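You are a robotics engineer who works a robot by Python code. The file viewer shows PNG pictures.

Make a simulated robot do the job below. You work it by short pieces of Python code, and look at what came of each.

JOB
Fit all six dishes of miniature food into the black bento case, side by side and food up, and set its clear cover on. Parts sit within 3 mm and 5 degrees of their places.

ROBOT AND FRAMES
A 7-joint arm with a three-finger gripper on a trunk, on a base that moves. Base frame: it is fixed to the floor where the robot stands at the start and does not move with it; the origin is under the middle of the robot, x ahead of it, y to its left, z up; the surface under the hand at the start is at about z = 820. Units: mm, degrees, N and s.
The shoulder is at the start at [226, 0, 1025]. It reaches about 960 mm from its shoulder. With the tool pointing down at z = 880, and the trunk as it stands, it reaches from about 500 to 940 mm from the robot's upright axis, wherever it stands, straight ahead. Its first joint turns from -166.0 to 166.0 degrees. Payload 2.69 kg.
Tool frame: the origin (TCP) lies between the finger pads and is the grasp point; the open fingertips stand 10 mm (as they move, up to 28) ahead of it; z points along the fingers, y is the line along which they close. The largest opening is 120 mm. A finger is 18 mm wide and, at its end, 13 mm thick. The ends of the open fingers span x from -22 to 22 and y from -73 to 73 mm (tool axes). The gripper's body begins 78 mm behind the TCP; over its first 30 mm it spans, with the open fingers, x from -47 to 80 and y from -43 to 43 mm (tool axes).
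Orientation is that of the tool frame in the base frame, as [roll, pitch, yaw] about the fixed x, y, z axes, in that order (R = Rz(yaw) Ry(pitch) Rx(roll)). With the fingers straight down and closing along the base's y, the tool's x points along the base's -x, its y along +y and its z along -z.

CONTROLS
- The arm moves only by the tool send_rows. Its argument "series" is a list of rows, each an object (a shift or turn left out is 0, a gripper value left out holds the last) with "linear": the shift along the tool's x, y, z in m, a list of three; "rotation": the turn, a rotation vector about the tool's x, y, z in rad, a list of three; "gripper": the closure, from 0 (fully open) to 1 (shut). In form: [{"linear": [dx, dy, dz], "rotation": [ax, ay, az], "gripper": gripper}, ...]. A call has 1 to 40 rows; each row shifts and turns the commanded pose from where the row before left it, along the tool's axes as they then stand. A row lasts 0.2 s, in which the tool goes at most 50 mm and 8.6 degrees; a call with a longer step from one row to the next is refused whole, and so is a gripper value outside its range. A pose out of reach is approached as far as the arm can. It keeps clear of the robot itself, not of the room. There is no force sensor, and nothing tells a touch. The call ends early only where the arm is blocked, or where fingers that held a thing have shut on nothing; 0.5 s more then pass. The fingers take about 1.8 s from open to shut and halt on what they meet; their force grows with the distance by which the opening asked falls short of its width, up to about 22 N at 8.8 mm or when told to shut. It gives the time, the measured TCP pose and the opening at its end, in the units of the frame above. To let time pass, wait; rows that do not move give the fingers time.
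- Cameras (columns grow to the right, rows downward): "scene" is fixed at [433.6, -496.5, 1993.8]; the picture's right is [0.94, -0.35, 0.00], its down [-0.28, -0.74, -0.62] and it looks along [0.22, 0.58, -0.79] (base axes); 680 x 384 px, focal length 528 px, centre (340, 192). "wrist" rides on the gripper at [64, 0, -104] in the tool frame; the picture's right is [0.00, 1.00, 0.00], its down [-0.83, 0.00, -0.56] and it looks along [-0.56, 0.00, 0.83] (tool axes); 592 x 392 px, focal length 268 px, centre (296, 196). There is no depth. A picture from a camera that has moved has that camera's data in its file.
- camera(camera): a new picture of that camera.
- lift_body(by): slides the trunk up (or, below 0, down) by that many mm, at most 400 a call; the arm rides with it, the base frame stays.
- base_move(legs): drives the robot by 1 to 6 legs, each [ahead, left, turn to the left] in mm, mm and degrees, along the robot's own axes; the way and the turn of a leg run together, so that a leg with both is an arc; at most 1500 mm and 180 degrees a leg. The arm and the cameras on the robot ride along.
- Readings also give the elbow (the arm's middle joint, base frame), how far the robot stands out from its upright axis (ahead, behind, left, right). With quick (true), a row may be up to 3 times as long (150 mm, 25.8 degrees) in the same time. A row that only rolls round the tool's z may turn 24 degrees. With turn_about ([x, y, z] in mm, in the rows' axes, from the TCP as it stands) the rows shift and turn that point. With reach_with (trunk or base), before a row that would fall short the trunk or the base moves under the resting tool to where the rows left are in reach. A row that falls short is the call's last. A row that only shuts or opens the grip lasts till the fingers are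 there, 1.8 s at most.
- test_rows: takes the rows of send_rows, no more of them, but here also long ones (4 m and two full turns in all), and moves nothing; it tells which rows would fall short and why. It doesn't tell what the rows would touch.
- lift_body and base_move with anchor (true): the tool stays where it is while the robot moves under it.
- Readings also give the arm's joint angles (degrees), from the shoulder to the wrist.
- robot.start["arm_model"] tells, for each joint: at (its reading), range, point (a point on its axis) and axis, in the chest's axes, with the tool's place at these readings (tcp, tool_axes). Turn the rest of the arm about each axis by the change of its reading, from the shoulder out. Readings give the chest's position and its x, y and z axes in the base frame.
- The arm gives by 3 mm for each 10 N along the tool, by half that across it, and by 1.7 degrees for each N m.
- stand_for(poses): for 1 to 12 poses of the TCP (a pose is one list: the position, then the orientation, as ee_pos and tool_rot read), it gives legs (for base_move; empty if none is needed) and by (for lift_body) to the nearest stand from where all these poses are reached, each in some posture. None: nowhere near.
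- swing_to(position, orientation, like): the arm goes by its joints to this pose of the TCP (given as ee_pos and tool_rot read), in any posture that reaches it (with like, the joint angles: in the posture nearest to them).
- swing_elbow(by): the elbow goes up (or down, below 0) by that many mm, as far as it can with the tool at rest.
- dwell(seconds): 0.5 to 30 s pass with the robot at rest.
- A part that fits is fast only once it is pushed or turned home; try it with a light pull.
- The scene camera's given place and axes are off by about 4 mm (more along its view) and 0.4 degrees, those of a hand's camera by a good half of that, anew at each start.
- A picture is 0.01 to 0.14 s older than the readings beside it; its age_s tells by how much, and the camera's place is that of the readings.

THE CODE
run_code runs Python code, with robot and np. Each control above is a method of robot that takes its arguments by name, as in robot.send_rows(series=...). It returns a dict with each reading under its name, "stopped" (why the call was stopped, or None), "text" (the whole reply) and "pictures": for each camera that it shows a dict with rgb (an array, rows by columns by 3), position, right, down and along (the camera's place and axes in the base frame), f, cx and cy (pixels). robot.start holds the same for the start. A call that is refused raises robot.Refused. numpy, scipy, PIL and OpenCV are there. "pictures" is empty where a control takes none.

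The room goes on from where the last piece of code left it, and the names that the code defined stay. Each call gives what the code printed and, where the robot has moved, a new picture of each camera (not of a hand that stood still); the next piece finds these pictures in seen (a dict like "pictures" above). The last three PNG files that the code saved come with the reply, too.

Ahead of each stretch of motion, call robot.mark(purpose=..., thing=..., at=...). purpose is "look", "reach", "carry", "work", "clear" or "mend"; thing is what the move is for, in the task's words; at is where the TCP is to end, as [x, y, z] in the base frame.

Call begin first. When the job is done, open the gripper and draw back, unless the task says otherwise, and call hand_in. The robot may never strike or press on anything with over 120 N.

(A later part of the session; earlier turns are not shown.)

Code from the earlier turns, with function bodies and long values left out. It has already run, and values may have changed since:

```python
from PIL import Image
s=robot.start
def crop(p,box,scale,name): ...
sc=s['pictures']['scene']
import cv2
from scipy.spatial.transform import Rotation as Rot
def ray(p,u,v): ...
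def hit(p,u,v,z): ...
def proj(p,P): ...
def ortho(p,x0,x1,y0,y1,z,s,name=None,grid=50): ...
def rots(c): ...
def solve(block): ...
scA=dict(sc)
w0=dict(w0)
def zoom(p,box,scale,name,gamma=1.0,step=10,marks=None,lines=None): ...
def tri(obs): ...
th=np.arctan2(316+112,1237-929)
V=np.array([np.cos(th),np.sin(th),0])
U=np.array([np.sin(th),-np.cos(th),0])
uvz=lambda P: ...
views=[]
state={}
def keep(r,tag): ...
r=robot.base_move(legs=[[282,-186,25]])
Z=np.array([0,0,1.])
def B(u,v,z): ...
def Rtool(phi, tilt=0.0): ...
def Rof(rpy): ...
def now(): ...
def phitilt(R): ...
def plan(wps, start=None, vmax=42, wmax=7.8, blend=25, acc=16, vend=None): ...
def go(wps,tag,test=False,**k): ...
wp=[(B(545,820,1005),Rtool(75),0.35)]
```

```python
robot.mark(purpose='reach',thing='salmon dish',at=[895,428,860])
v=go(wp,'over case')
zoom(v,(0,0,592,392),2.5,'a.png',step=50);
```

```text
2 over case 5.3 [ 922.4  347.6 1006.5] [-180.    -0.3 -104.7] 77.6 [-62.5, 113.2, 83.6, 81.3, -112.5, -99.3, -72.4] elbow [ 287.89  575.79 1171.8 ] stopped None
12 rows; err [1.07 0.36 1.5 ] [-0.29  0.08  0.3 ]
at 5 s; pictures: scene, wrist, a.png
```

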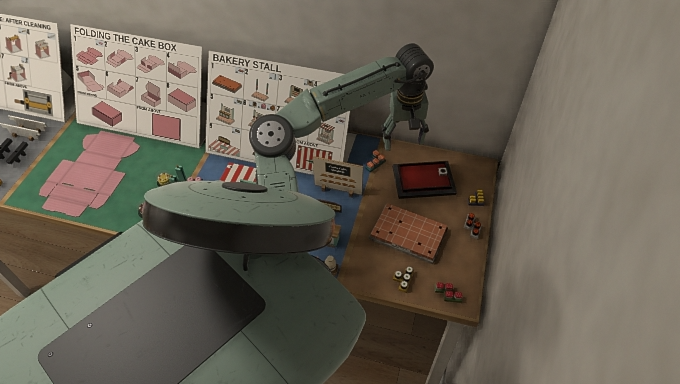

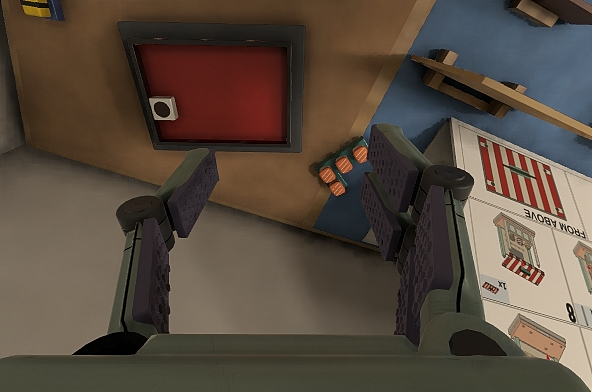

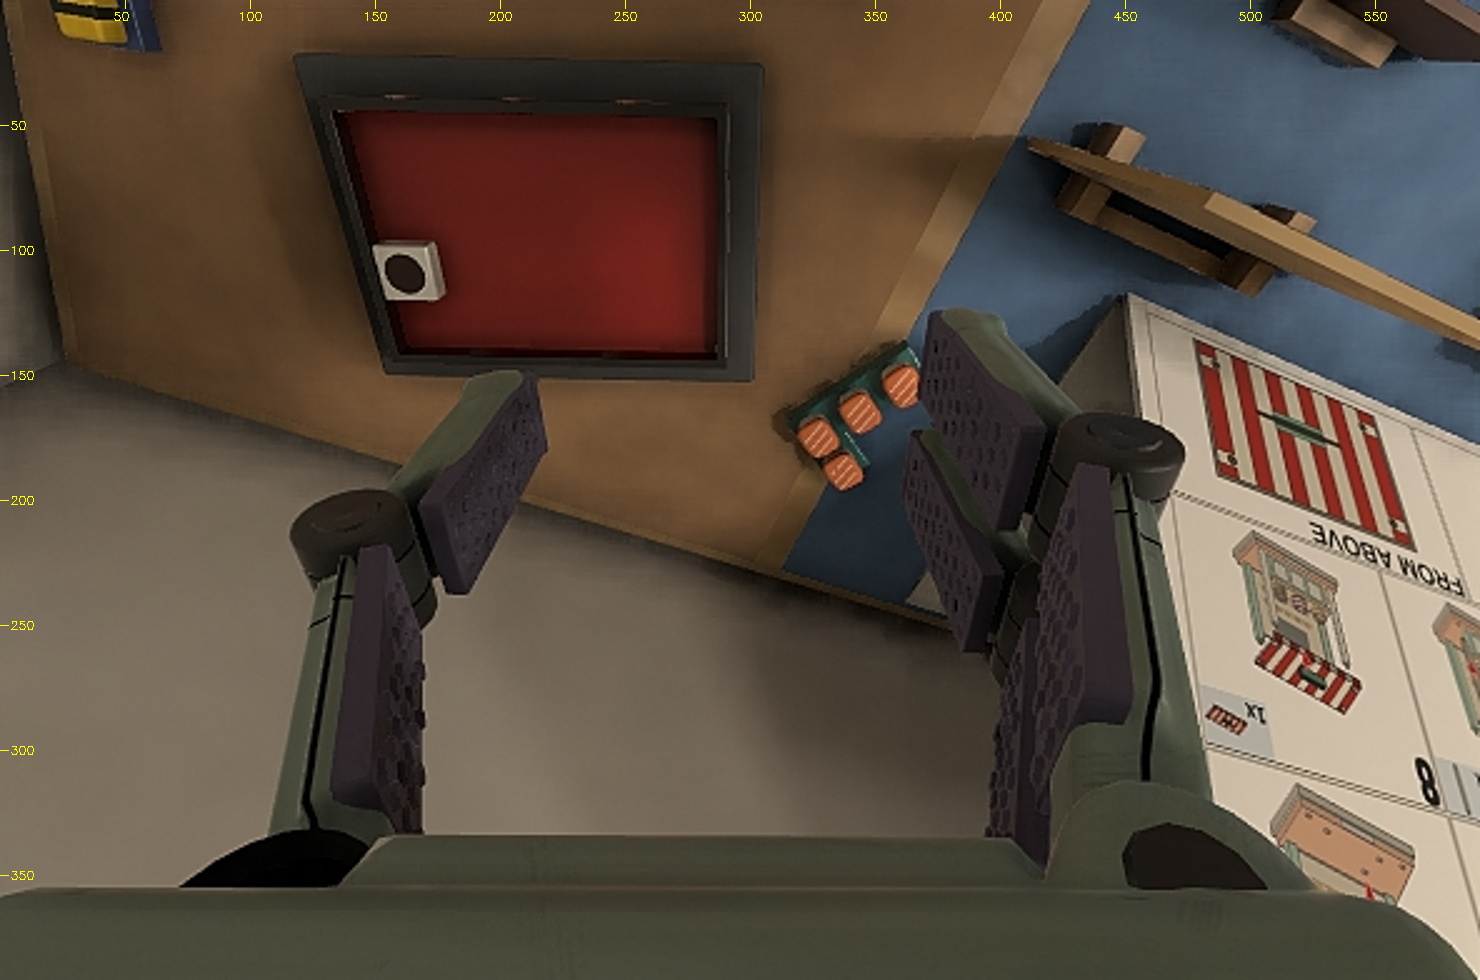

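```python
for p in views:
    R=Rof(p['rot']); print(R.T@(p['position']-p['tcp']),(R.T@p['right']).round(4).tolist(),(R.T@p['along']).round(4).tolist(),p['f'])
zoom(views[2],(105,10,320,165),6.5,'a.png',gamma=0.55)
zoom(views[2],(300,120,390,205),12,'b.png',gamma=0.7)
zoom(views[1],(105,245,265,340),9,'c.png',gamma=0.6)
```

```text
[  64.02   -1.1  -102.31] [0.0062, 1.0, -0.0017] [-0.5537, 0.0048, 0.8328] 268.2
[  65.28   -2.89 -103.8 ] [0.0068, 0.9999, -0.0013] [-0.5567, 0.0048, 0.8308] 268.2
[  65.88    0.02 -101.96] [0.0057, 1.0, -0.0004] [-0.5583, 0.0035, 0.8296] 268.2
at 5 s; pictures: a.png, b.png, c.png
```

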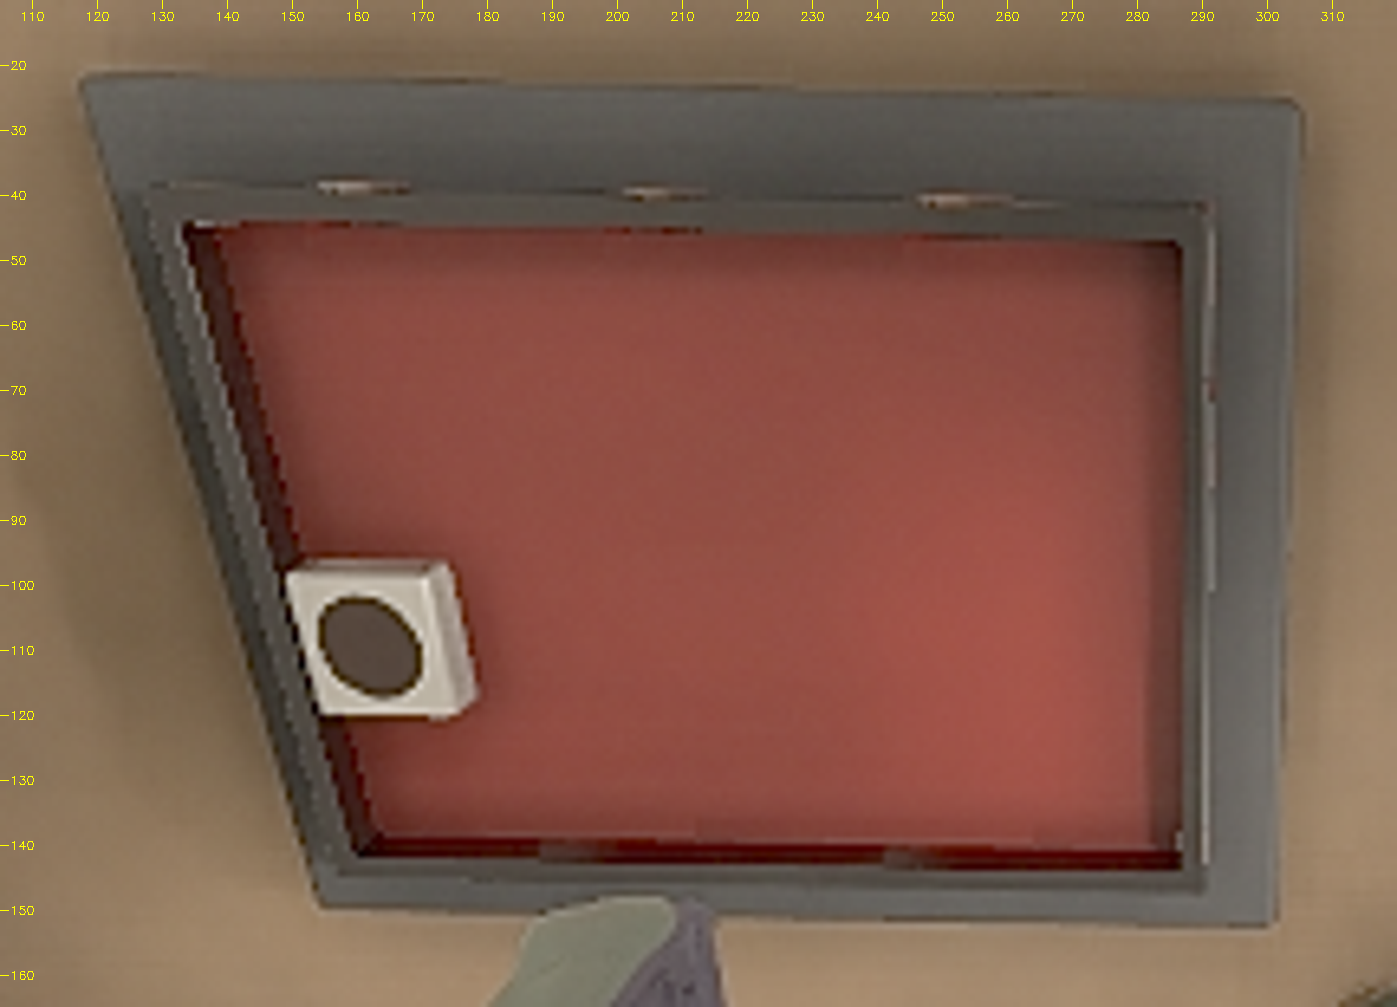

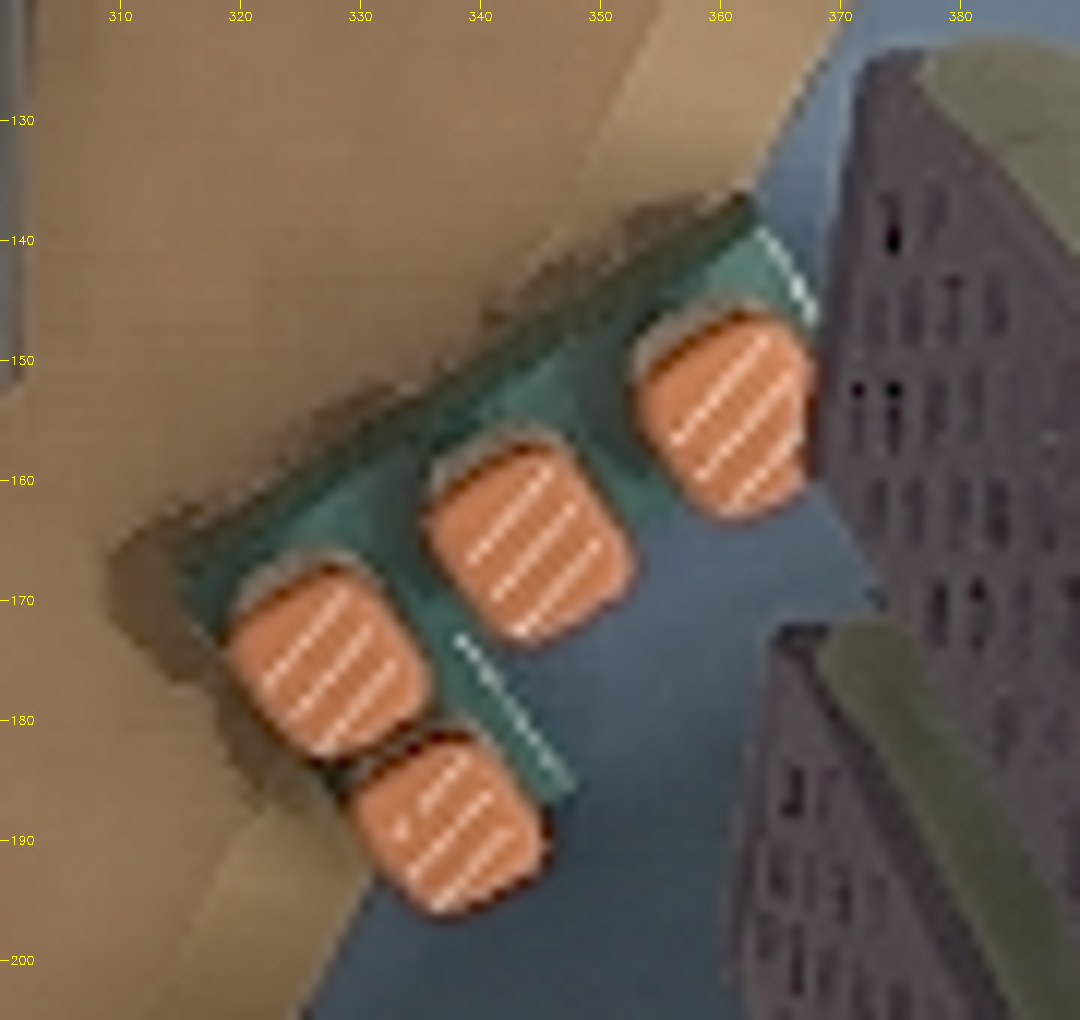

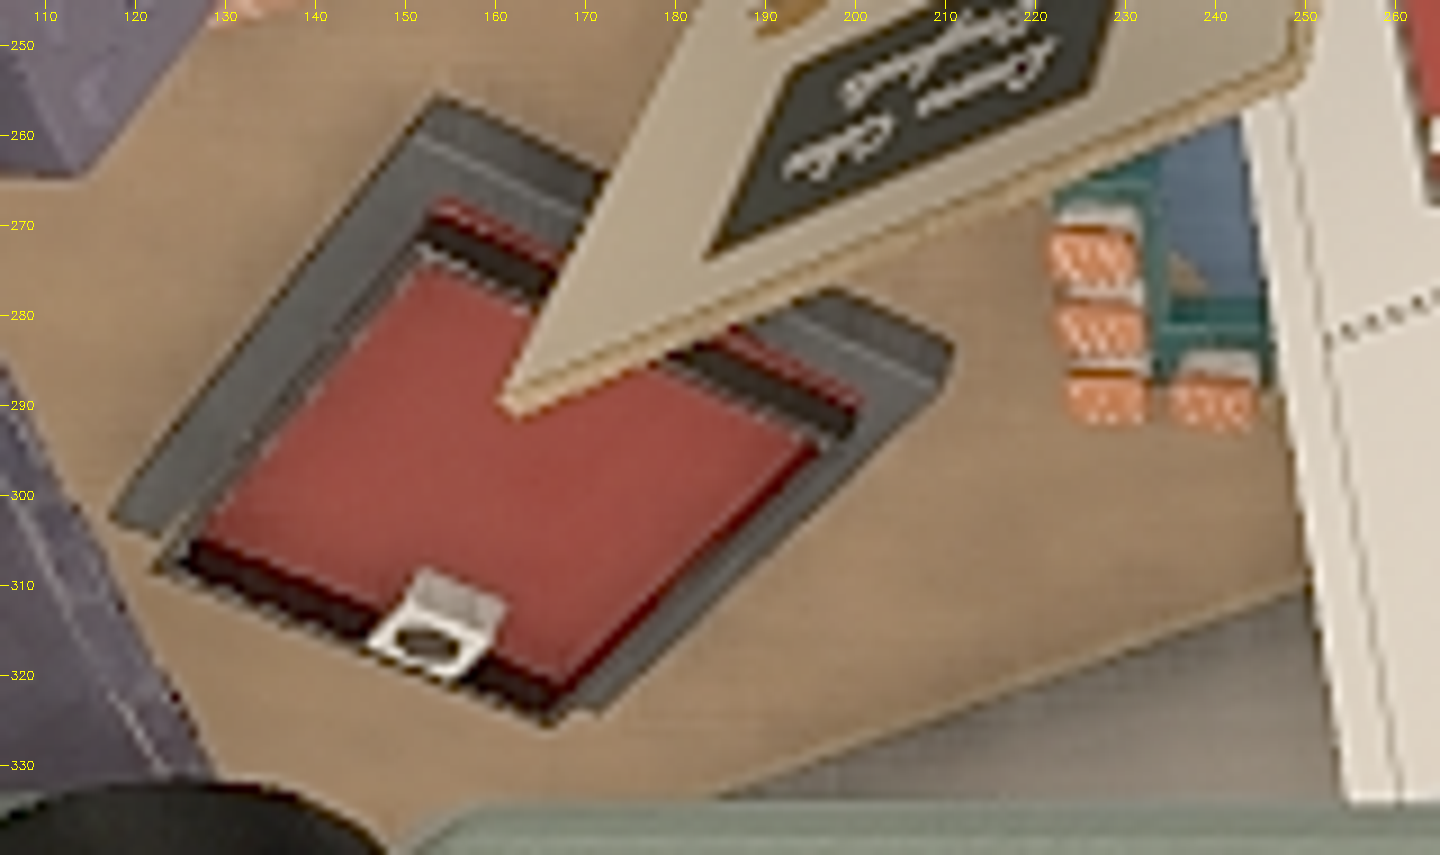

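```python
v0,v1,v2=views
def zp(box,s,x,y): return (box[0]+x/s,box[1]+y/s)
a=lambda x,y:(v2,)+zp((105,10),6.5,x,y); b=lambda x,y:(v2,)+zp((300,120),12,x,y); c=lambda x,y:(v1,)+zp((105,245),9,x,y)
for n,o in {'soy':[a(370,647),c(427,641)],'salA':[b(727,416),c(1093,258)],'salB':[b(530,544),c(1101,332)],'salC':[b(328,662),c(1106,399)],'salD':[b(447,828),c(1212,402)],
 'rim in 00':[a(1182,242),c(425,265)],'rim in 04':[a(1183,870),c(820,443)],'rim in 64':[a(357,856),c(548,710)],'rim in 60':[a(183,222),c(180,562)],'floor64':[a(375,832),c(560,681)],
 'plinth00':[a(1304,100),c(408,135)],'plinth04':[a(1279,927),c(939,389)],'plinth64':[a(317,908),c(598,717)],'plinth60':[a(78,75),c(108,523)],
 'menu tr':[(v2,1208/2.5,202/2.5),c(510,410)],
 'roofhole':[(v0,867/2.3,250/2.3),(v1,404.7,42.4)],'knob':[(v0,593/2.3,326/2.3),(v1,264.5,6)],'board corner':[(v0,1181/2.3,225/2.3),(v1,518,99)]}.items():
    P,e=tri(o);print(n,P,uvz(P),e)
for z in (810,):
    print('table corner',uvz(hit(v2,64/2.5,362/2.5,z)),'board',uvz(hit(v2,1124/2.5,294/2.5,z)))
zoom(v1,(255,0,530,190),5,'a.png',gamma=0.8)
zoom(v0,(180,40,455,240),5,'b.png',gamma=0.8)
```

```text
soy [1048.98  323.56  847.63] [662.44 875.34 847.63] [array([-0.1, -0.3]), array([0.1, 0.1])]
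salA [868.47 422.61 840.75] [458.07 850.3  840.75] [array([-0. ,  0.3]), array([-0.1, -0.1])]
salB [887.88 430.43 842.11] [469.26 867.98 842.11] [array([-0. ,  0.4]), array([-0.1, -0.2])]
salC [908.28 437.86 842.18] [481.47 885.93 842.18] [array([-0. ,  0.2]), array([-0.1, -0.1])]
salD [900.36 458.72 842.02] [462.86 898.24 842.02] [array([-0. , -0.1]), array([0., 0.])]
rim in 00 [918.57 303.08 846.96] [568.55 782.54 846.96] [array([0. , 0.1]), array([-0., -0.])]
rim in 04 [941.72 387.38 846.96] [538.1  864.49 846.96] [array([-0. , -0.4]), array([0.2, 0.2])]
rim in 64 [1069.06  353.1   845.78] [661.48 911.04 845.78] [array([-0. , -0.2]), array([0.1, 0.1])]
rim in 60 [1045.96  268.46  844.77] [692.18 828.85 844.77] [array([0.1, 0.5]), array([-0.1, -0.1])]
floor64 [1068.87  352.57  838.43] [661.64 910.5  838.43] [array([0. , 0.4]), array([-0.1, -0.1])]
plinth00 [898.99 291.71 834.06] [559.3  761.88 834.06] [array([-0. , -0.3]), array([0.2, 0.1])]
plinth04 [930.36 406.39 834.99] [517.78 873.28 834.99] [array([-0. , -0.2]), array([0.1, 0.1])]
plinth64 [1087.84  363.4   834.42] [670.71 930.37 834.42] [array([0. , 0.4]), array([-0.1, -0.1])]
plinth60 [1054.67  249.38  835.25] [710.39 818.45 835.25] [array([0.1, 0.3]), array([-0.1, -0. ])]
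menu tr [808.75 340.36 943.41] [457.64 748.65 943.41] [array([ 0.1, -0.4]), array([0.2, 0.1])]
roofhole [437.15 488.31 833.84] [ 69.6  651.69 833.84] [array([0.2, 0.1]), array([-0.3, -0.2])]
knob [470.93 342.99 857.1 ] [181.9  553.47 857.1 ] [array([-0.3, -0. ]), array([0.3, 0.2])]
board corner [426.08 657.72 822.68] [-38.34 782.74 822.68] [array([0.2, 0.1]), array([-0.3, -0.1])]
table corner [822.05 993.93 810.  ] board [374.69 784.1  810.  ]
at 5 s; pictures: a.png, b.png
```

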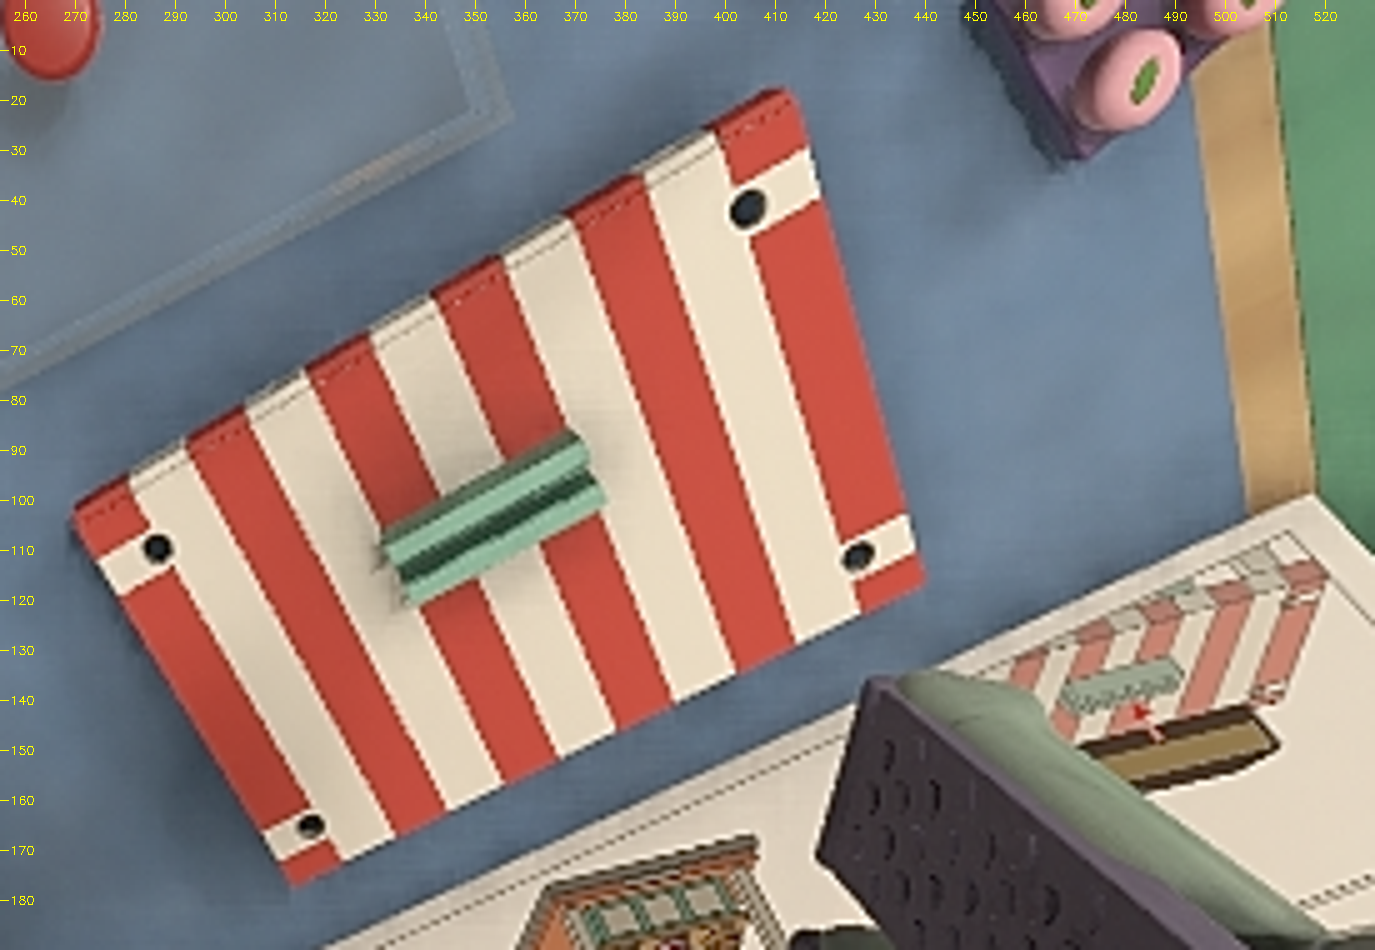

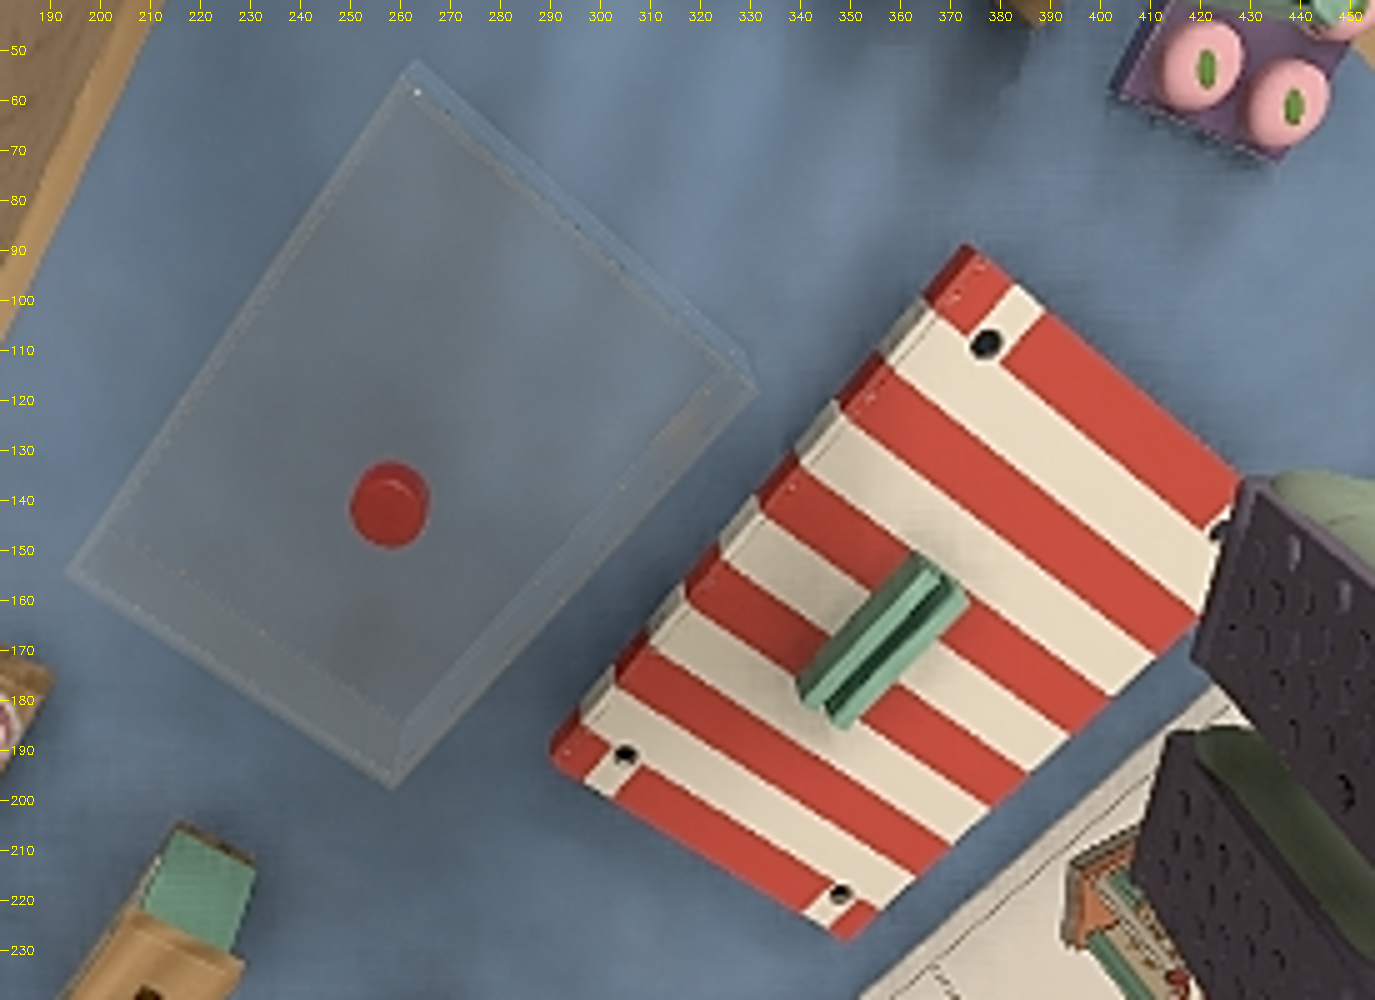

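```python
robot.mark(purpose='reach',thing='salmon dish',at=[888,430,860])
p_before=now()
wp=[(np.array([893,419,965.]),Rtool(106),None),(np.array([888.2,430.3,935.]),Rtool(111),None),(np.array([888.2,430.3,895.]),Rtool(111),None)]
v=go(wp,'above salmon',blend=15)
zoom(v,(0,0,592,392),2.5,'a.png',step=50,gamma=0.8);
R=Rof(v['rot']); print(R.T@(v['position']-v['tcp']),(R.T@v['right']).round(4).tolist(),(R.T@v['along']).round(4).tolist())
print(state)
```

```text
3 above salmon 7.4 [887.6 431.1 892.9] [-179.8    0.2  -69. ] 77.6 [-67.2, 106.8, 94.1, 79.9, -107.1, -88.9, -98.2] elbow [ 256.91  572.96 1126.3 ] stopped None
8 rows; err [-0.6  0.8 -2.1] [ 0.26 -0.12 -0.  ]
[  64.46    0.42 -105.23] [0.0039, 1.0, -0.0008] [-0.5545, 0.0029, 0.8322]
{'stopped': None, 'time_s': 7.4, 'ee_pos': [887.6, 431.1, 892.9], 'tool_rot': [-179.8, 0.2, -69.0], 'gripper_width': 77.6, 'joint angles': [-67.2, 106.8, 94.1, 79.9, -107.1, -88.9, -98.2], 'elbow': [543.2, 315.0, 1126.3], 'trunk travel left (down, up)': [-602.0, 11.0], 'robot x, y, heading': [314.8, -124.2, 24.7], 'stands out': [812.0, 306.0, 375.0, 306.0], 'chest position': [429.9, -70.9, 1024.6], 'chest axes': [[0.9076, 0.4198, 0.0], [-0.4198, 0.9076, 0.0], [0.0, 0.0, 1.0]], "joints allow a turn about the tool's z of": [270.0, -80.0]}
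at 7 s; pictures: scene, wrist, a.png
```

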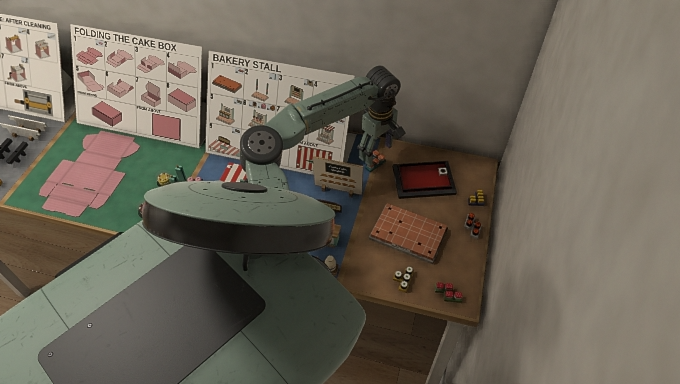

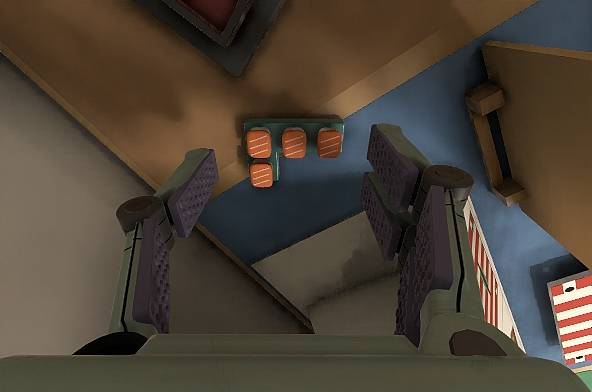

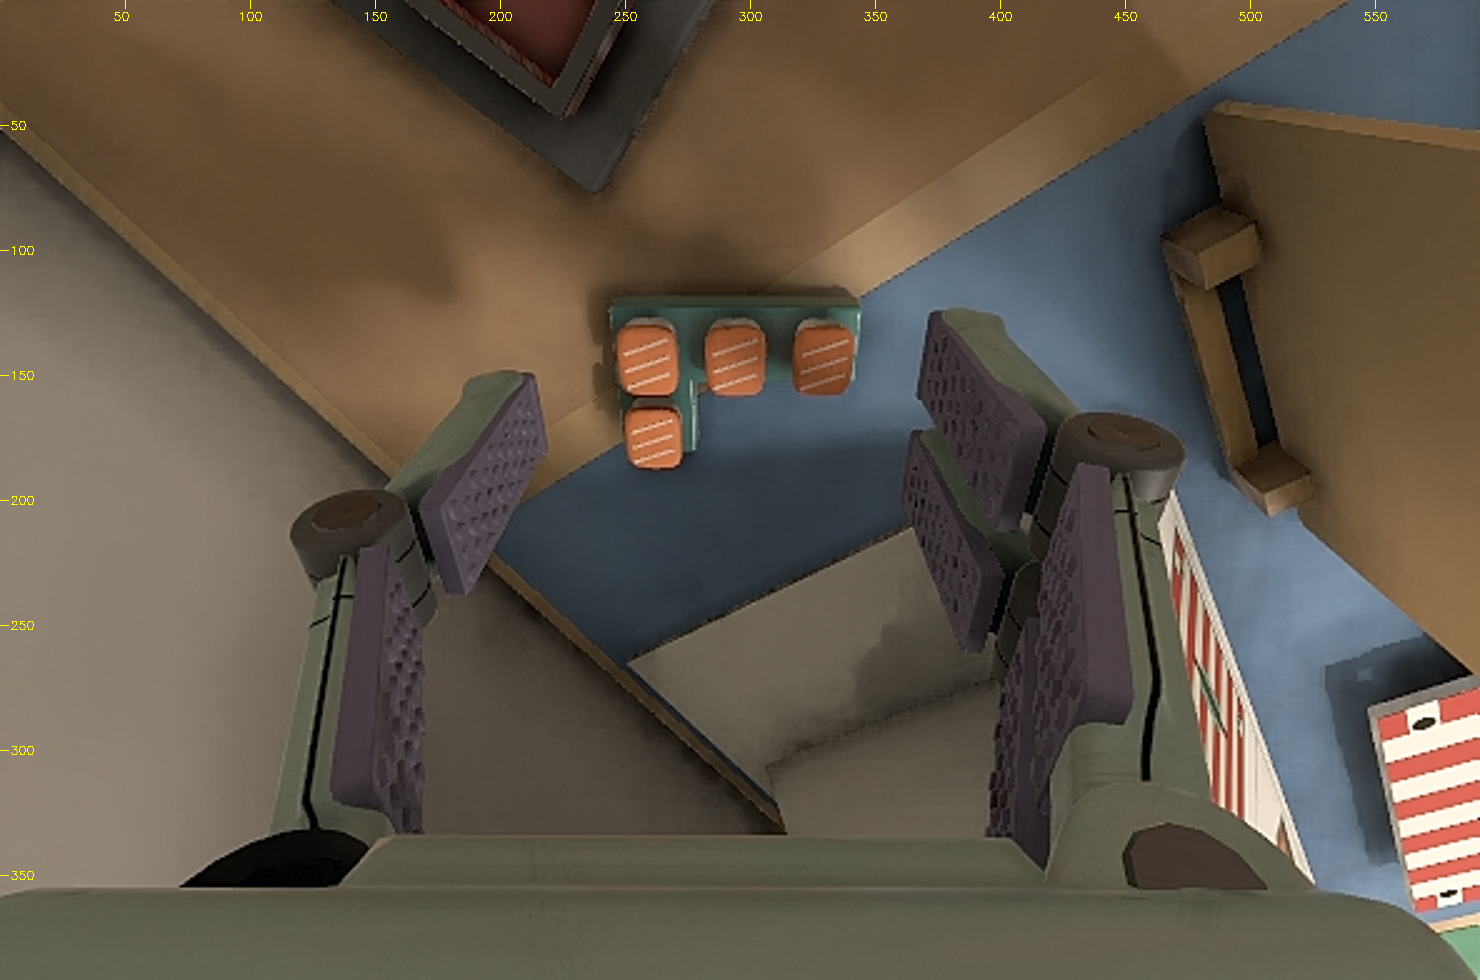

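```python
am=s['arm_model']
def T(R,p):
    M=np.eye(4);M[:3,:3]=R;M[:3,3]=p;return M
def fk(q,chest=np.array([429.8,-70.85,1024.8]),yaw=24.81):
    M=np.eye(4)
    for i in range(7):
        ax=np.array(am['axis'][i]);ax/=np.linalg.norm(ax);pt=np.array(am['point'][i])
        R=Rot.from_rotvec(ax*np.radians(q[i]-am['at'][i])).as_matrix(); M=M@T(R,pt-R@pt)
    return T(Rot.from_euler('z',yaw,degrees=True).as_matrix(),chest)@M@T(np.array(am['tool_axes']).T,am['tcp'])
def camT(p):
    R=np.stack([p['right'],p['down'],p['along']],1);u_,_,vt=np.linalg.svd(R);return T(u_@vt,p['position'])
def d6(M): return np.r_[M[:3,3],np.degrees(Rot.from_matrix(M[:3,:3]).as_rotvec())]
inv=np.linalg.inv
al=np.arcsin(0.556)
Xn=T(np.stack([[0,1,0],[-np.cos(al),0,-np.sin(al)],[-np.sin(al),0,np.cos(al)]],1),[64,0,-104])
print('start',d6(inv(fk(am['at'],np.array(s['chest position']),0))@camT(views[0])@inv(Xn)))
for p in views[1:]:
    print('fk->cam',d6(inv(fk(p['q']))@camT(p)@inv(Xn)),' read->cam',d6(inv(T(Rof(p['rot']),p['tcp']))@camT(p)@inv(Xn)))
tg=[T(Rtool(75),B(545,820,1005)),T(Rtool(111),[888.2,430.3,895])]
for i in (1,2):
    rel=inv(T(Rof(views[i]['rot']),views[i]['tcp']))@tg[i-1]
    pred=camT(views[i])@inv(Xn)@rel
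    print('cmd->cam',d6(inv(pred)@camT(views[i+1])@inv(Xn)),' cmd->fk',d6(inv(fk(views[i]['q'])@rel)@fk(views[i+1]['q'])))
v3=views[3]
zoom(v3,(235,110,355,195),11,'a.png',gamma=0.7)
zoom(v3,(125,0,295,85),8,'b.png',gamma=0.5)
zoom(v3,(160,115,430,270),5,'c.png',gamma=0.7)
```

```text
start [ 1.3  -0.23  1.06 -0.08  0.07 -0.34]
fk->cam [ 1.34 -1.34  0.37 -0.05 -0.03 -0.32]  read->cam [ 1.2  -2.32  0.15 -0.07 -0.04 -0.39]
fk->cam [ 1.55 -0.07  1.28 -0.04 -0.1  -0.39]  read->cam [ 1.59  0.42  1.87 -0.02 -0.16 -0.33]
fk->cam [ 0.66  0.76  1.45 -0.    0.03 -0.17]  read->cam [ 0.65  0.75 -1.11 -0.05  0.1  -0.23]
cmd->cam [ 1.21 -0.32  0.18 -0.01  0.23 -0.24]  cmd->fk [-0.72  0.21 -0.73  0.03  0.26 -0.16]
cmd->cam [-1.1  -0.62 -0.64  0.08  0.05  0.1 ]  cmd->fk [-0.65  0.06 -0.99  0.1  -0.1  -0.13]
at 7 s; pictures: a.png, b.png, c.png
```

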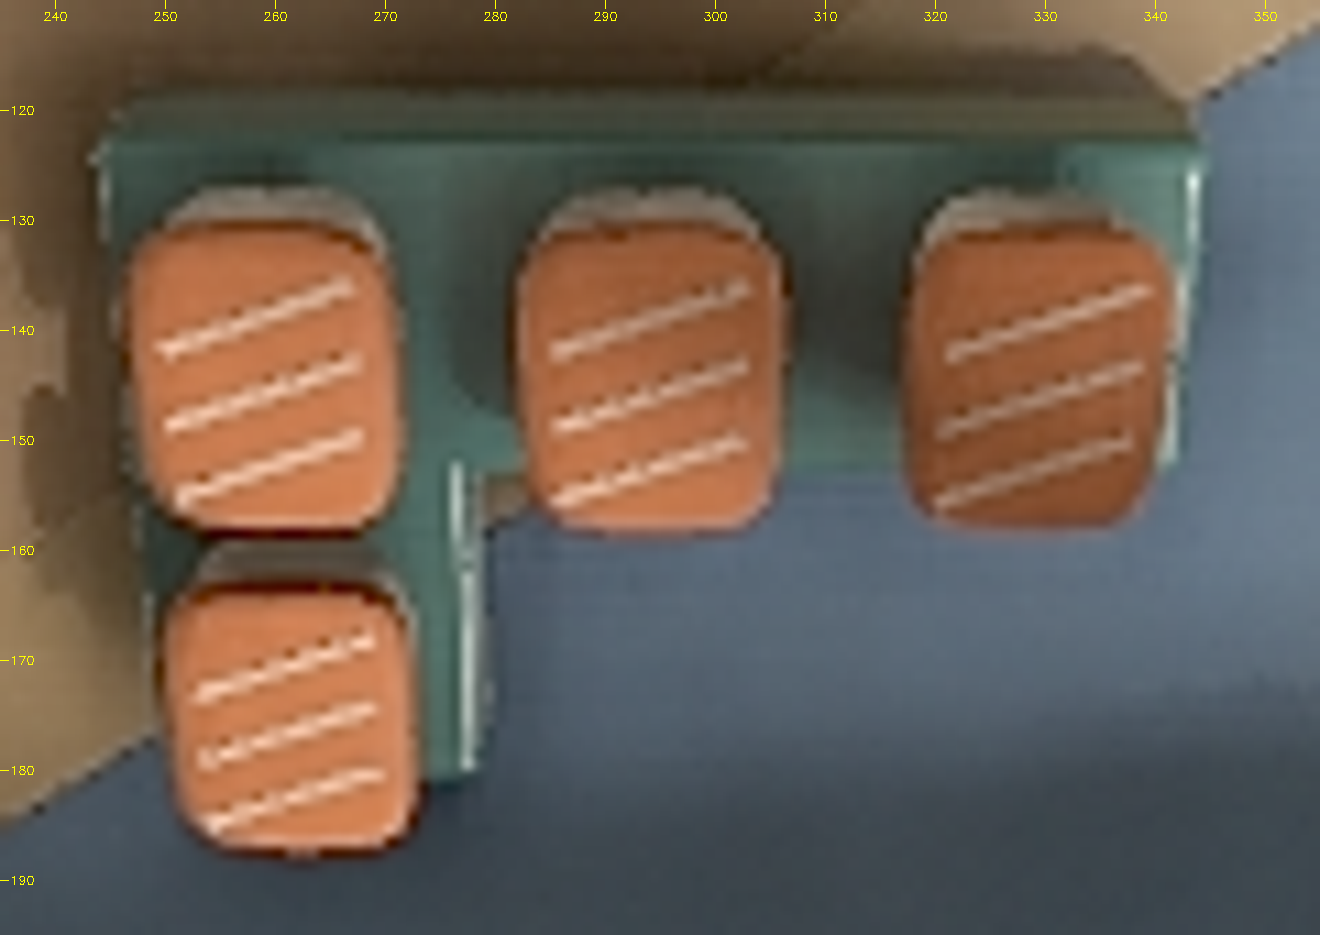

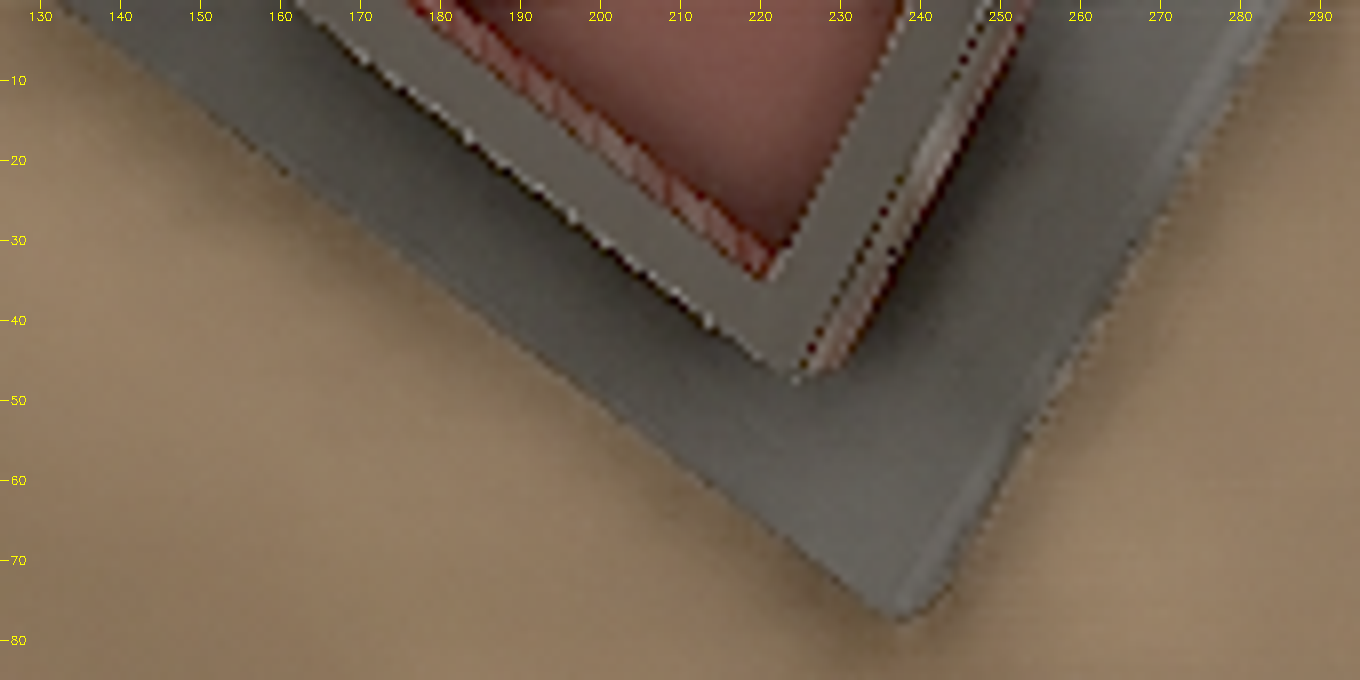

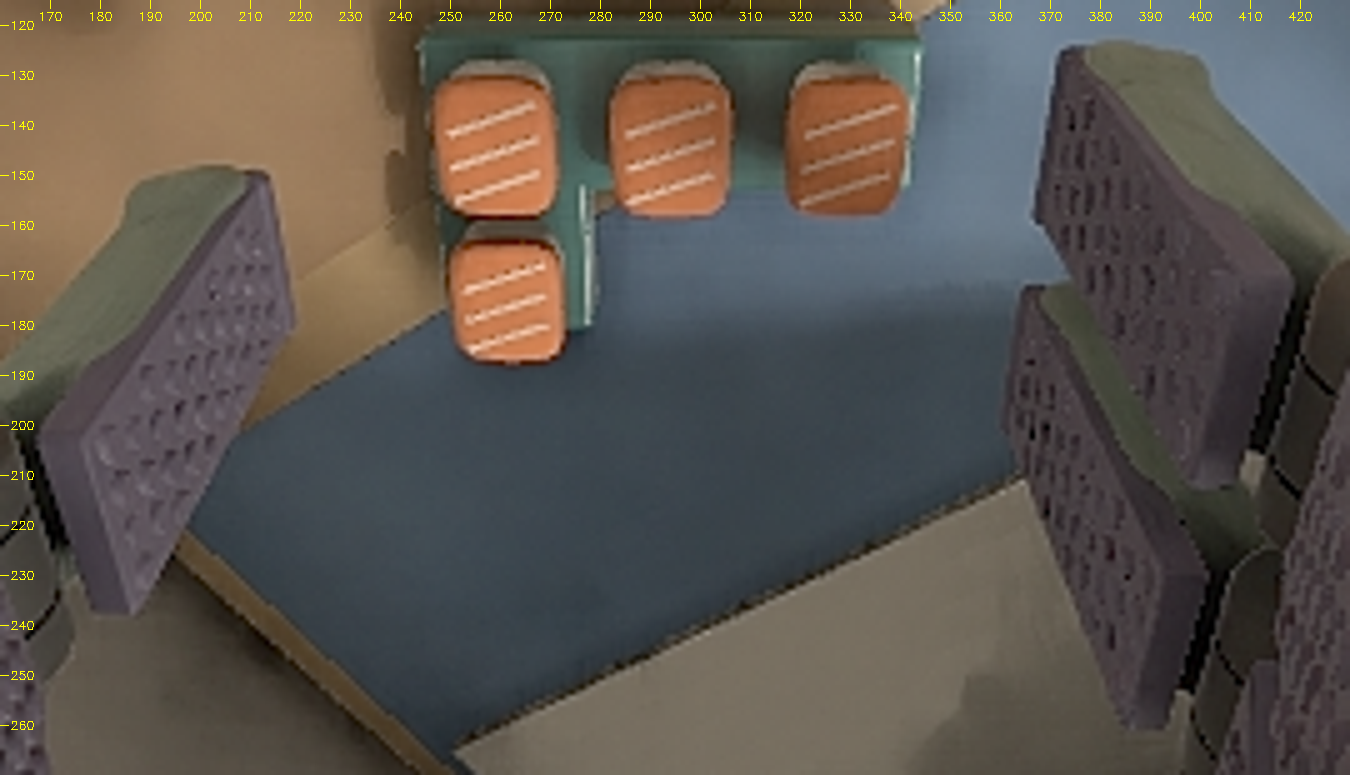

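```python
from scipy.optimize import least_squares
def T6(x): return T(Rot.from_rotvec(np.radians(x[3:6])).as_matrix(),x[:3])
F=268.2
def pj(C,P):
    q=(np.asarray(P,float)-C[:3,3])@C[:3,:3]; return np.stack([296+F*q[...,0]/q[...,2],196+F*q[...,1]/q[...,2]],-1)
def asp(C,rgb=None): return dict(position=C[:3,3],right=C[:3,0],down=C[:3,1],along=C[:3,2],f=F,cx=296.,cy=196.,rgb=rgb)
A=lambda x,y:(2,)+zp((105,10),6.5,x,y); Bb=lambda x,y:(2,)+zp((300,120),12,x,y); Cc=lambda x,y:(1,)+zp((105,245),9,x,y)
D=lambda x,y:(3,)+zp((235,110),11,x,y); E=lambda x,y:(3,)+zp((125,0),8,x,y); G1=lambda x,y:(1,)+zp((255,0),5,x,y); G0=lambda x,y:(0,)+zp((180,40),5,x,y)
pts={'soy':[A(370,647),Cc(427,641)],'salA':[Bb(741,429),D(1040,400)],'salB':[Bb(535,552),D(651,397)],'salC':[Bb(331,670),D(264,396)],'salD':[Bb(450,836),D(289,736)],
 'rim00':[A(1182,242),Cc(425,265)],'rim04':[A(1183,870),Cc(820,443),E(763,282)],'rim64':[A(357,856),Cc(548,710)],'rim60':[A(183,222),Cc(180,562)],'floor64':[A(375,832),Cc(560,681)],
 'pl00':[A(1304,100),Cc(408,135)],'pl04':[A(1279,927),Cc(939,389),E(906,630)],'pl64':[A(317,908),Cc(598,717)],'pl60':[A(78,75),Cc(108,523)],
 'h1':[G1(748,209),G0(987,343)],'h2':[G1(157,548),G0(625,754)],'h3':[G1(310,825),G0(840,893)],'mochib':[G1(1146,80),G0(1294,106)],
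 'salbaseA':[Bb(760,227),D(1204,142)],'salbaseD':[Bb(575,790),D(478,780)],'salbotA':[Bb(745,192),D(1183,93)],'rimout04':[A(1208,893),E(797,385)]}
names=list(pts)
fing=[(77.6,-1,9,213.5,149.3),(77.6,-1,-9,219.3,180.3),(77.6,1,22,371.8,124.5),(77.6,1,4,366.7,158.5),(77.6,1,-4,364,172.5),(77.6,1,-22,360,200.5),
 (119.9,1,22,428.3,135.8),(119.9,1,4,418,171),(119.9,1,-4,413.5,186.5),(119.9,-1,9,160.3,161.3),(119.9,-1,-9,169.8,194)]
views[0]['fk']=fk(am['at'],np.array(s['chest position']),0)
for p in views[1:]:p['fk']=fk(p['q'])
nv=4
def unpack(x): return Xn@T6(x[:6]),x[6:12],x[12:15],[views[i]['fk']@T6(x[15+6*i:21+6*i]) for i in range(nv)],x[15+6*nv:].reshape(-1,3)
def res(x):
    X,e,ft,Ts,P=unpack(x);r=[x[:6]/[2,2,2,.3,.3,.3],e/[2,2,2,.3,.3,.3],[(ft[1]-10)/0.7,(ft[2])/0.5]]
    for i in range(nv):
        p=views[i]
        r+=[d6(inv(Ts[i])@p['fk'])/[.6,.6,.6,.08,.08,.08],d6(inv(Ts[i])@T(Rof(p['rot']),p['tcp']))/[.8,.8,.8,.1,.1,.1],d6(inv(Ts[i]@X@T6(e))@camT(p))/[.6,.6,.6,.08,.08,.08]]
    for n,Q in zip(names,P):
        for i,u,v in pts[n]: r.append((pj(Ts[i]@X,Q)-[u,v])/0.35)
    for w,sg,xx,u,v in fing:
        cx=0 if sg<0 else 13*np.sign(xx)
        r.append((pj(X,[xx-np.sign(xx-cx)*ft[2],sg*w/2,ft[0] if w<100 else ft[1]])-[u,v])/0.7)
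    return np.concatenate(r)
x0=np.r_[np.zeros(12),25,10,0,np.zeros(6*nv),np.concatenate([tri([(views[i],u,v) for i,u,v in pts[n]])[0] for n in names])]
so=least_squares(res,x0,loss='soft_l1');X,e,ft,Ts,P=unpack(so.x)
print(so.cost,'mount',X[:3,3],d6(X@inv(Xn))[3:],'e',e,'tips',ft);print(res(so.x)[-22:]*0.7)
for i in range(nv):print(Ts[i][:3,3],so.x[15+6*i:21+6*i])
PT=dict(zip(names,P))
for n in names:print(n,PT[n])
print(np.linalg.norm(PT['salA']-PT['salC']),np.linalg.norm(PT['salD']-PT['salC']))
```

```text
21.43133633449974 mount [  64.58    2.34 -101.8 ] [-0.04 -0.01 -0.15] e [-2.98  0.3  -1.22  0.01  0.1  -0.13] tips [23.25  9.61  0.11]
[ 0.17  0.28 -0.09 -0.17  0.3   0.11 -0.15  0.02  0.24  0.12 -0.28 -0.31 -0.08 -0.55 -0.22  0.36 -0.02 -0.27 -0.16  0.41  0.32 -0.03]
[ 409.75  389.17 1061.53] [ 0.25  0.07 -0.23 -0.02  0.01 -0.  ]
[ 524.28  401.15 1061.81] [ 0.32 -0.33 -0.1   0.01  0.    0.03]
[ 921.9   347.99 1005.96] [-0.3   0.09 -0.05 -0.   -0.07 -0.08]
[887.35 430.76 895.06] [0.24 0.35 0.4  0.03 0.01 0.09]
soy [1046.89  325.31  846.24]
salA [865.85 423.3  845.2 ]
salB [885.58 431.56 843.6 ]
salC [905.73 439.64 842.76]
salD [898.45 455.54 850.53]
rim00 [916.1  304.96 845.75]
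rim04 [939.73 389.93 845.47]
rim64 [1067.08  354.77  844.36]
rim60 [1043.75  269.68  843.15]
floor64 [1066.84  353.93  836.87]
pl00 [896.52 293.86 833.01]
pl04 [928.24 408.78 833.74]
pl64 [1085.84  364.67  832.84]
pl60 [1052.44  250.63  833.63]
h1 [436.47 489.54 838.69]
h2 [553.65 405.27 838.3 ]
h3 [603.92 472.62 839.07]
mochib [385.   546.72 841.12]
salbaseA [860.16 410.38 832.19]
salbaseD [885.25 463.51 834.91]
salbotA [859.99 410.46 823.24]
rimout04 [936.64 394.65 845.51]
43.16554974328065 19.13160701406838
at 7 s; pictures: none, as the robot has not moved
```

```python
for i in range(4): views[i]['T']=Ts[i]; views[i]['C']=Ts[i]@X
def cam(v): return asp(v['C'],v['rgb'])
def Rz(a): return Rot.from_euler('z',a,degrees=True).as_matrix()
def fitgrid(v,cells,px,z=None,pitch=22):
    M=np.array([[c[0]*pitch,c[1]*pitch,0] for c in cells]);px=np.array(px)
    H=np.array([hit(cam(v),*q,z or 842) for q in px]); a0=np.degrees(np.angle(np.sum(((H-H.mean(0))@[1,1j,0])*np.conj((M-M.mean(0))@[1,1j,0]))))
    f=lambda x:np.r_[(pj(v['C'],M@Rz(x[3]).T+x[:3])-px).ravel(),0 if z is None else (x[2]-z)*10]
    so=least_squares(f,np.r_[H.mean(0)-Rz(a0)@M.mean(0),a0]);return so.x,so.fun
print(fitgrid(v3,[(-1,0),(0,0),(1,0),(1,1)],[pts[n][1][1:] for n in('salA','salB','salC','salD')]))
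print(fitgrid(v2,[(-1,0),(0,0),(1,0),(1,1)],[pts[n][0][1:] for n in('salA','salB','salC','salD')]))
for n,q in zip(('salA','salB','salC','salD'),[(1093,262),(1101,336),(1106,403),(1212,406)]):
    print(tri([(cam(v1),)+Cc(*q)[1:],(cam(v3),)+pts[n][1][1:],(cam(v2),)+pts[n][0][1:]]))
def rect(v,Fm,x0,x1,y0,y1,z,s,name=None,gamma=0.7,xs=(),ys=(),polys=(),tick=10):
    xx=x0+(np.arange(int((x1-x0)*s))+.5)/s; yy=y1-(np.arange(int((y1-y0)*s))+.5)/s
    XX,YY=np.meshgrid(xx,yy);P=np.stack([XX,YY,np.full_like(XX,z)],-1)@Fm[:3,:3].T+Fm[:3,3]
    uv=(pj(v['C'],P)-0.5).astype('float32')
    a=(255*(np.asarray(v['rgb'])/255)**gamma).astype('uint8')
    im=np.ascontiguousarray(cv2.remap(a,uv[...,0],uv[...,1],cv2.INTER_CUBIC));ov=im.copy()
    f=lambda x,y:(int(round(((x-x0)*s-.5)*16)),int(round(((y1-y)*s-.5)*16)))
    for x in xs:cv2.line(ov,f(x,y0),f(x,y1),(0,255,255),1,cv2.LINE_AA,4)
    for y in ys:cv2.line(ov,f(x0,y),f(x1,y),(0,255,255),1,cv2.LINE_AA,4)
    for pl in polys:
        for a_,b_ in zip(pl,list(pl[1:])+[pl[0]]):cv2.line(ov,f(*a_[:2]),f(*b_[:2]),(255,255,0),1,cv2.LINE_AA,4)
    im=cv2.addWeighted(im,.45,ov,.55,0)
    for x in range(int(np.ceil(x0/tick))*tick,int(x1),tick):
        c=int((x-x0)*s);cv2.line(im,(c,0),(c,8),(255,255,0),1);cv2.putText(im,str(x),(c-8,20),0,.4,(255,255,0),1)
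    for y in range(int(np.ceil(y0/tick))*tick,int(y1),tick):
        c=int((y1-y)*s);cv2.line(im,(0,c),(8,c),(255,255,0),1);cv2.putText(im,str(y),(10,c+4),0,.4,(255,255,0),1)
    if name:Image.fromarray(im).save(name)
    return im
sal=fitgrid(v3,[(-1,0),(0,0),(1,0),(1,1)],[pts[n][1][1:] for n in('salA','salB','salC','salD')])[0]
Fs=T(Rz(sal[3]),sal[:3])
for dz in (-8,-10,-12,-14,-16,-20,-22,-24):
    print(dz,[(inv(Fs)@np.r_[hit(cam(v3),*D(*q)[1:],sal[2]+dz),1])[:2] for q in [(1207,140),(92,140),(1180,468),(480,782),(1183,93),(125,95)]])
rect(v3,Fs,-40,40,-20,40,-12,14,'a.png',xs=(-33,-11,11,33),ys=(-11,11,33));
rect(v3,Fs,-40,40,-20,40,-2,14,'b.png',xs=(-33,-11,11,33),ys=(-11,11,33));
```

```text
(array([885.14, 432.72, 840.87,  20.92]), array([ 0.03, -0.03,  0.05,  0.1 , -0.11,  0.04,  0.04, -0.12,  0.  ]))
(array([885.51, 433.86, 839.65,  20.9 ]), array([ 0.22, -0.07, -0.19,  0.13,  0.04,  0.26, -0.07, -0.32,  0.  ]))
(array([865.17, 424.81, 841.81]), [array([-0.1, -0. ]), array([-0.6,  0.2]), array([ 0.3, -0.2])])
(array([885.45, 432.47, 842.26]), [array([-0.2, -0.2]), array([-0.3,  0.5]), array([0. , 0.1])])
(array([905.85, 439.94, 842.32]), [array([-0.1, -0.1]), array([-0.3,  0. ]), array([0.2, 0.1])])
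(array([898.06, 460.71, 842.13]), [array([0. , 0.1]), array([-0.3,  0.2]), array([ 0.1, -0.3])])
-8 [array([-31.33, -12.3 ]), array([ 31.71, -12.04]), array([-31.81,   7.84]), array([11.14, 30.05]), array([-29.71, -14.98]), array([ 29.59, -14.61])]
-10 [array([-31.7 , -11.63]), array([ 32.11, -11.36]), array([-32.19,   8.75]), array([11.29, 31.24]), array([-30.05, -14.34]), array([ 29.96, -13.97])]
-12 [array([-32.07, -10.96]), array([ 32.51, -10.68]), array([-32.56,   9.67]), array([11.44, 32.42]), array([-30.4, -13.7]), array([ 30.34, -13.33])]
-14 [array([-32.43, -10.29]), array([ 32.92, -10.01]), array([-32.93,  10.59]), array([11.59, 33.61]), array([-30.75, -13.06]), array([ 30.71, -12.68])]
-16 [array([-32.8 ,  -9.61]), array([33.32, -9.33]), array([-33.3 ,  11.51]), array([11.74, 34.8 ]), array([-31.1 , -12.42]), array([ 31.09, -12.04])]
-20 [array([-33.53,  -8.27]), array([34.12, -7.98]), array([-34.05,  13.35]), array([12.05, 37.18]), array([-31.79, -11.14]), array([ 31.84, -10.75])]
-22 [array([-33.9 ,  -7.59]), array([34.53, -7.3 ]), array([-34.42,  14.27]), array([12.2 , 38.37]), array([-32.14, -10.5 ]), array([ 32.22, -10.1 ])]
-24 [array([-34.27,  -6.92]), array([34.93, -6.63]), array([-34.8 ,  15.18]), array([12.35, 39.56]), array([-32.48,  -9.86]), array([32.6 , -9.46])]
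at 7 s; pictures: a.png, b.png
```

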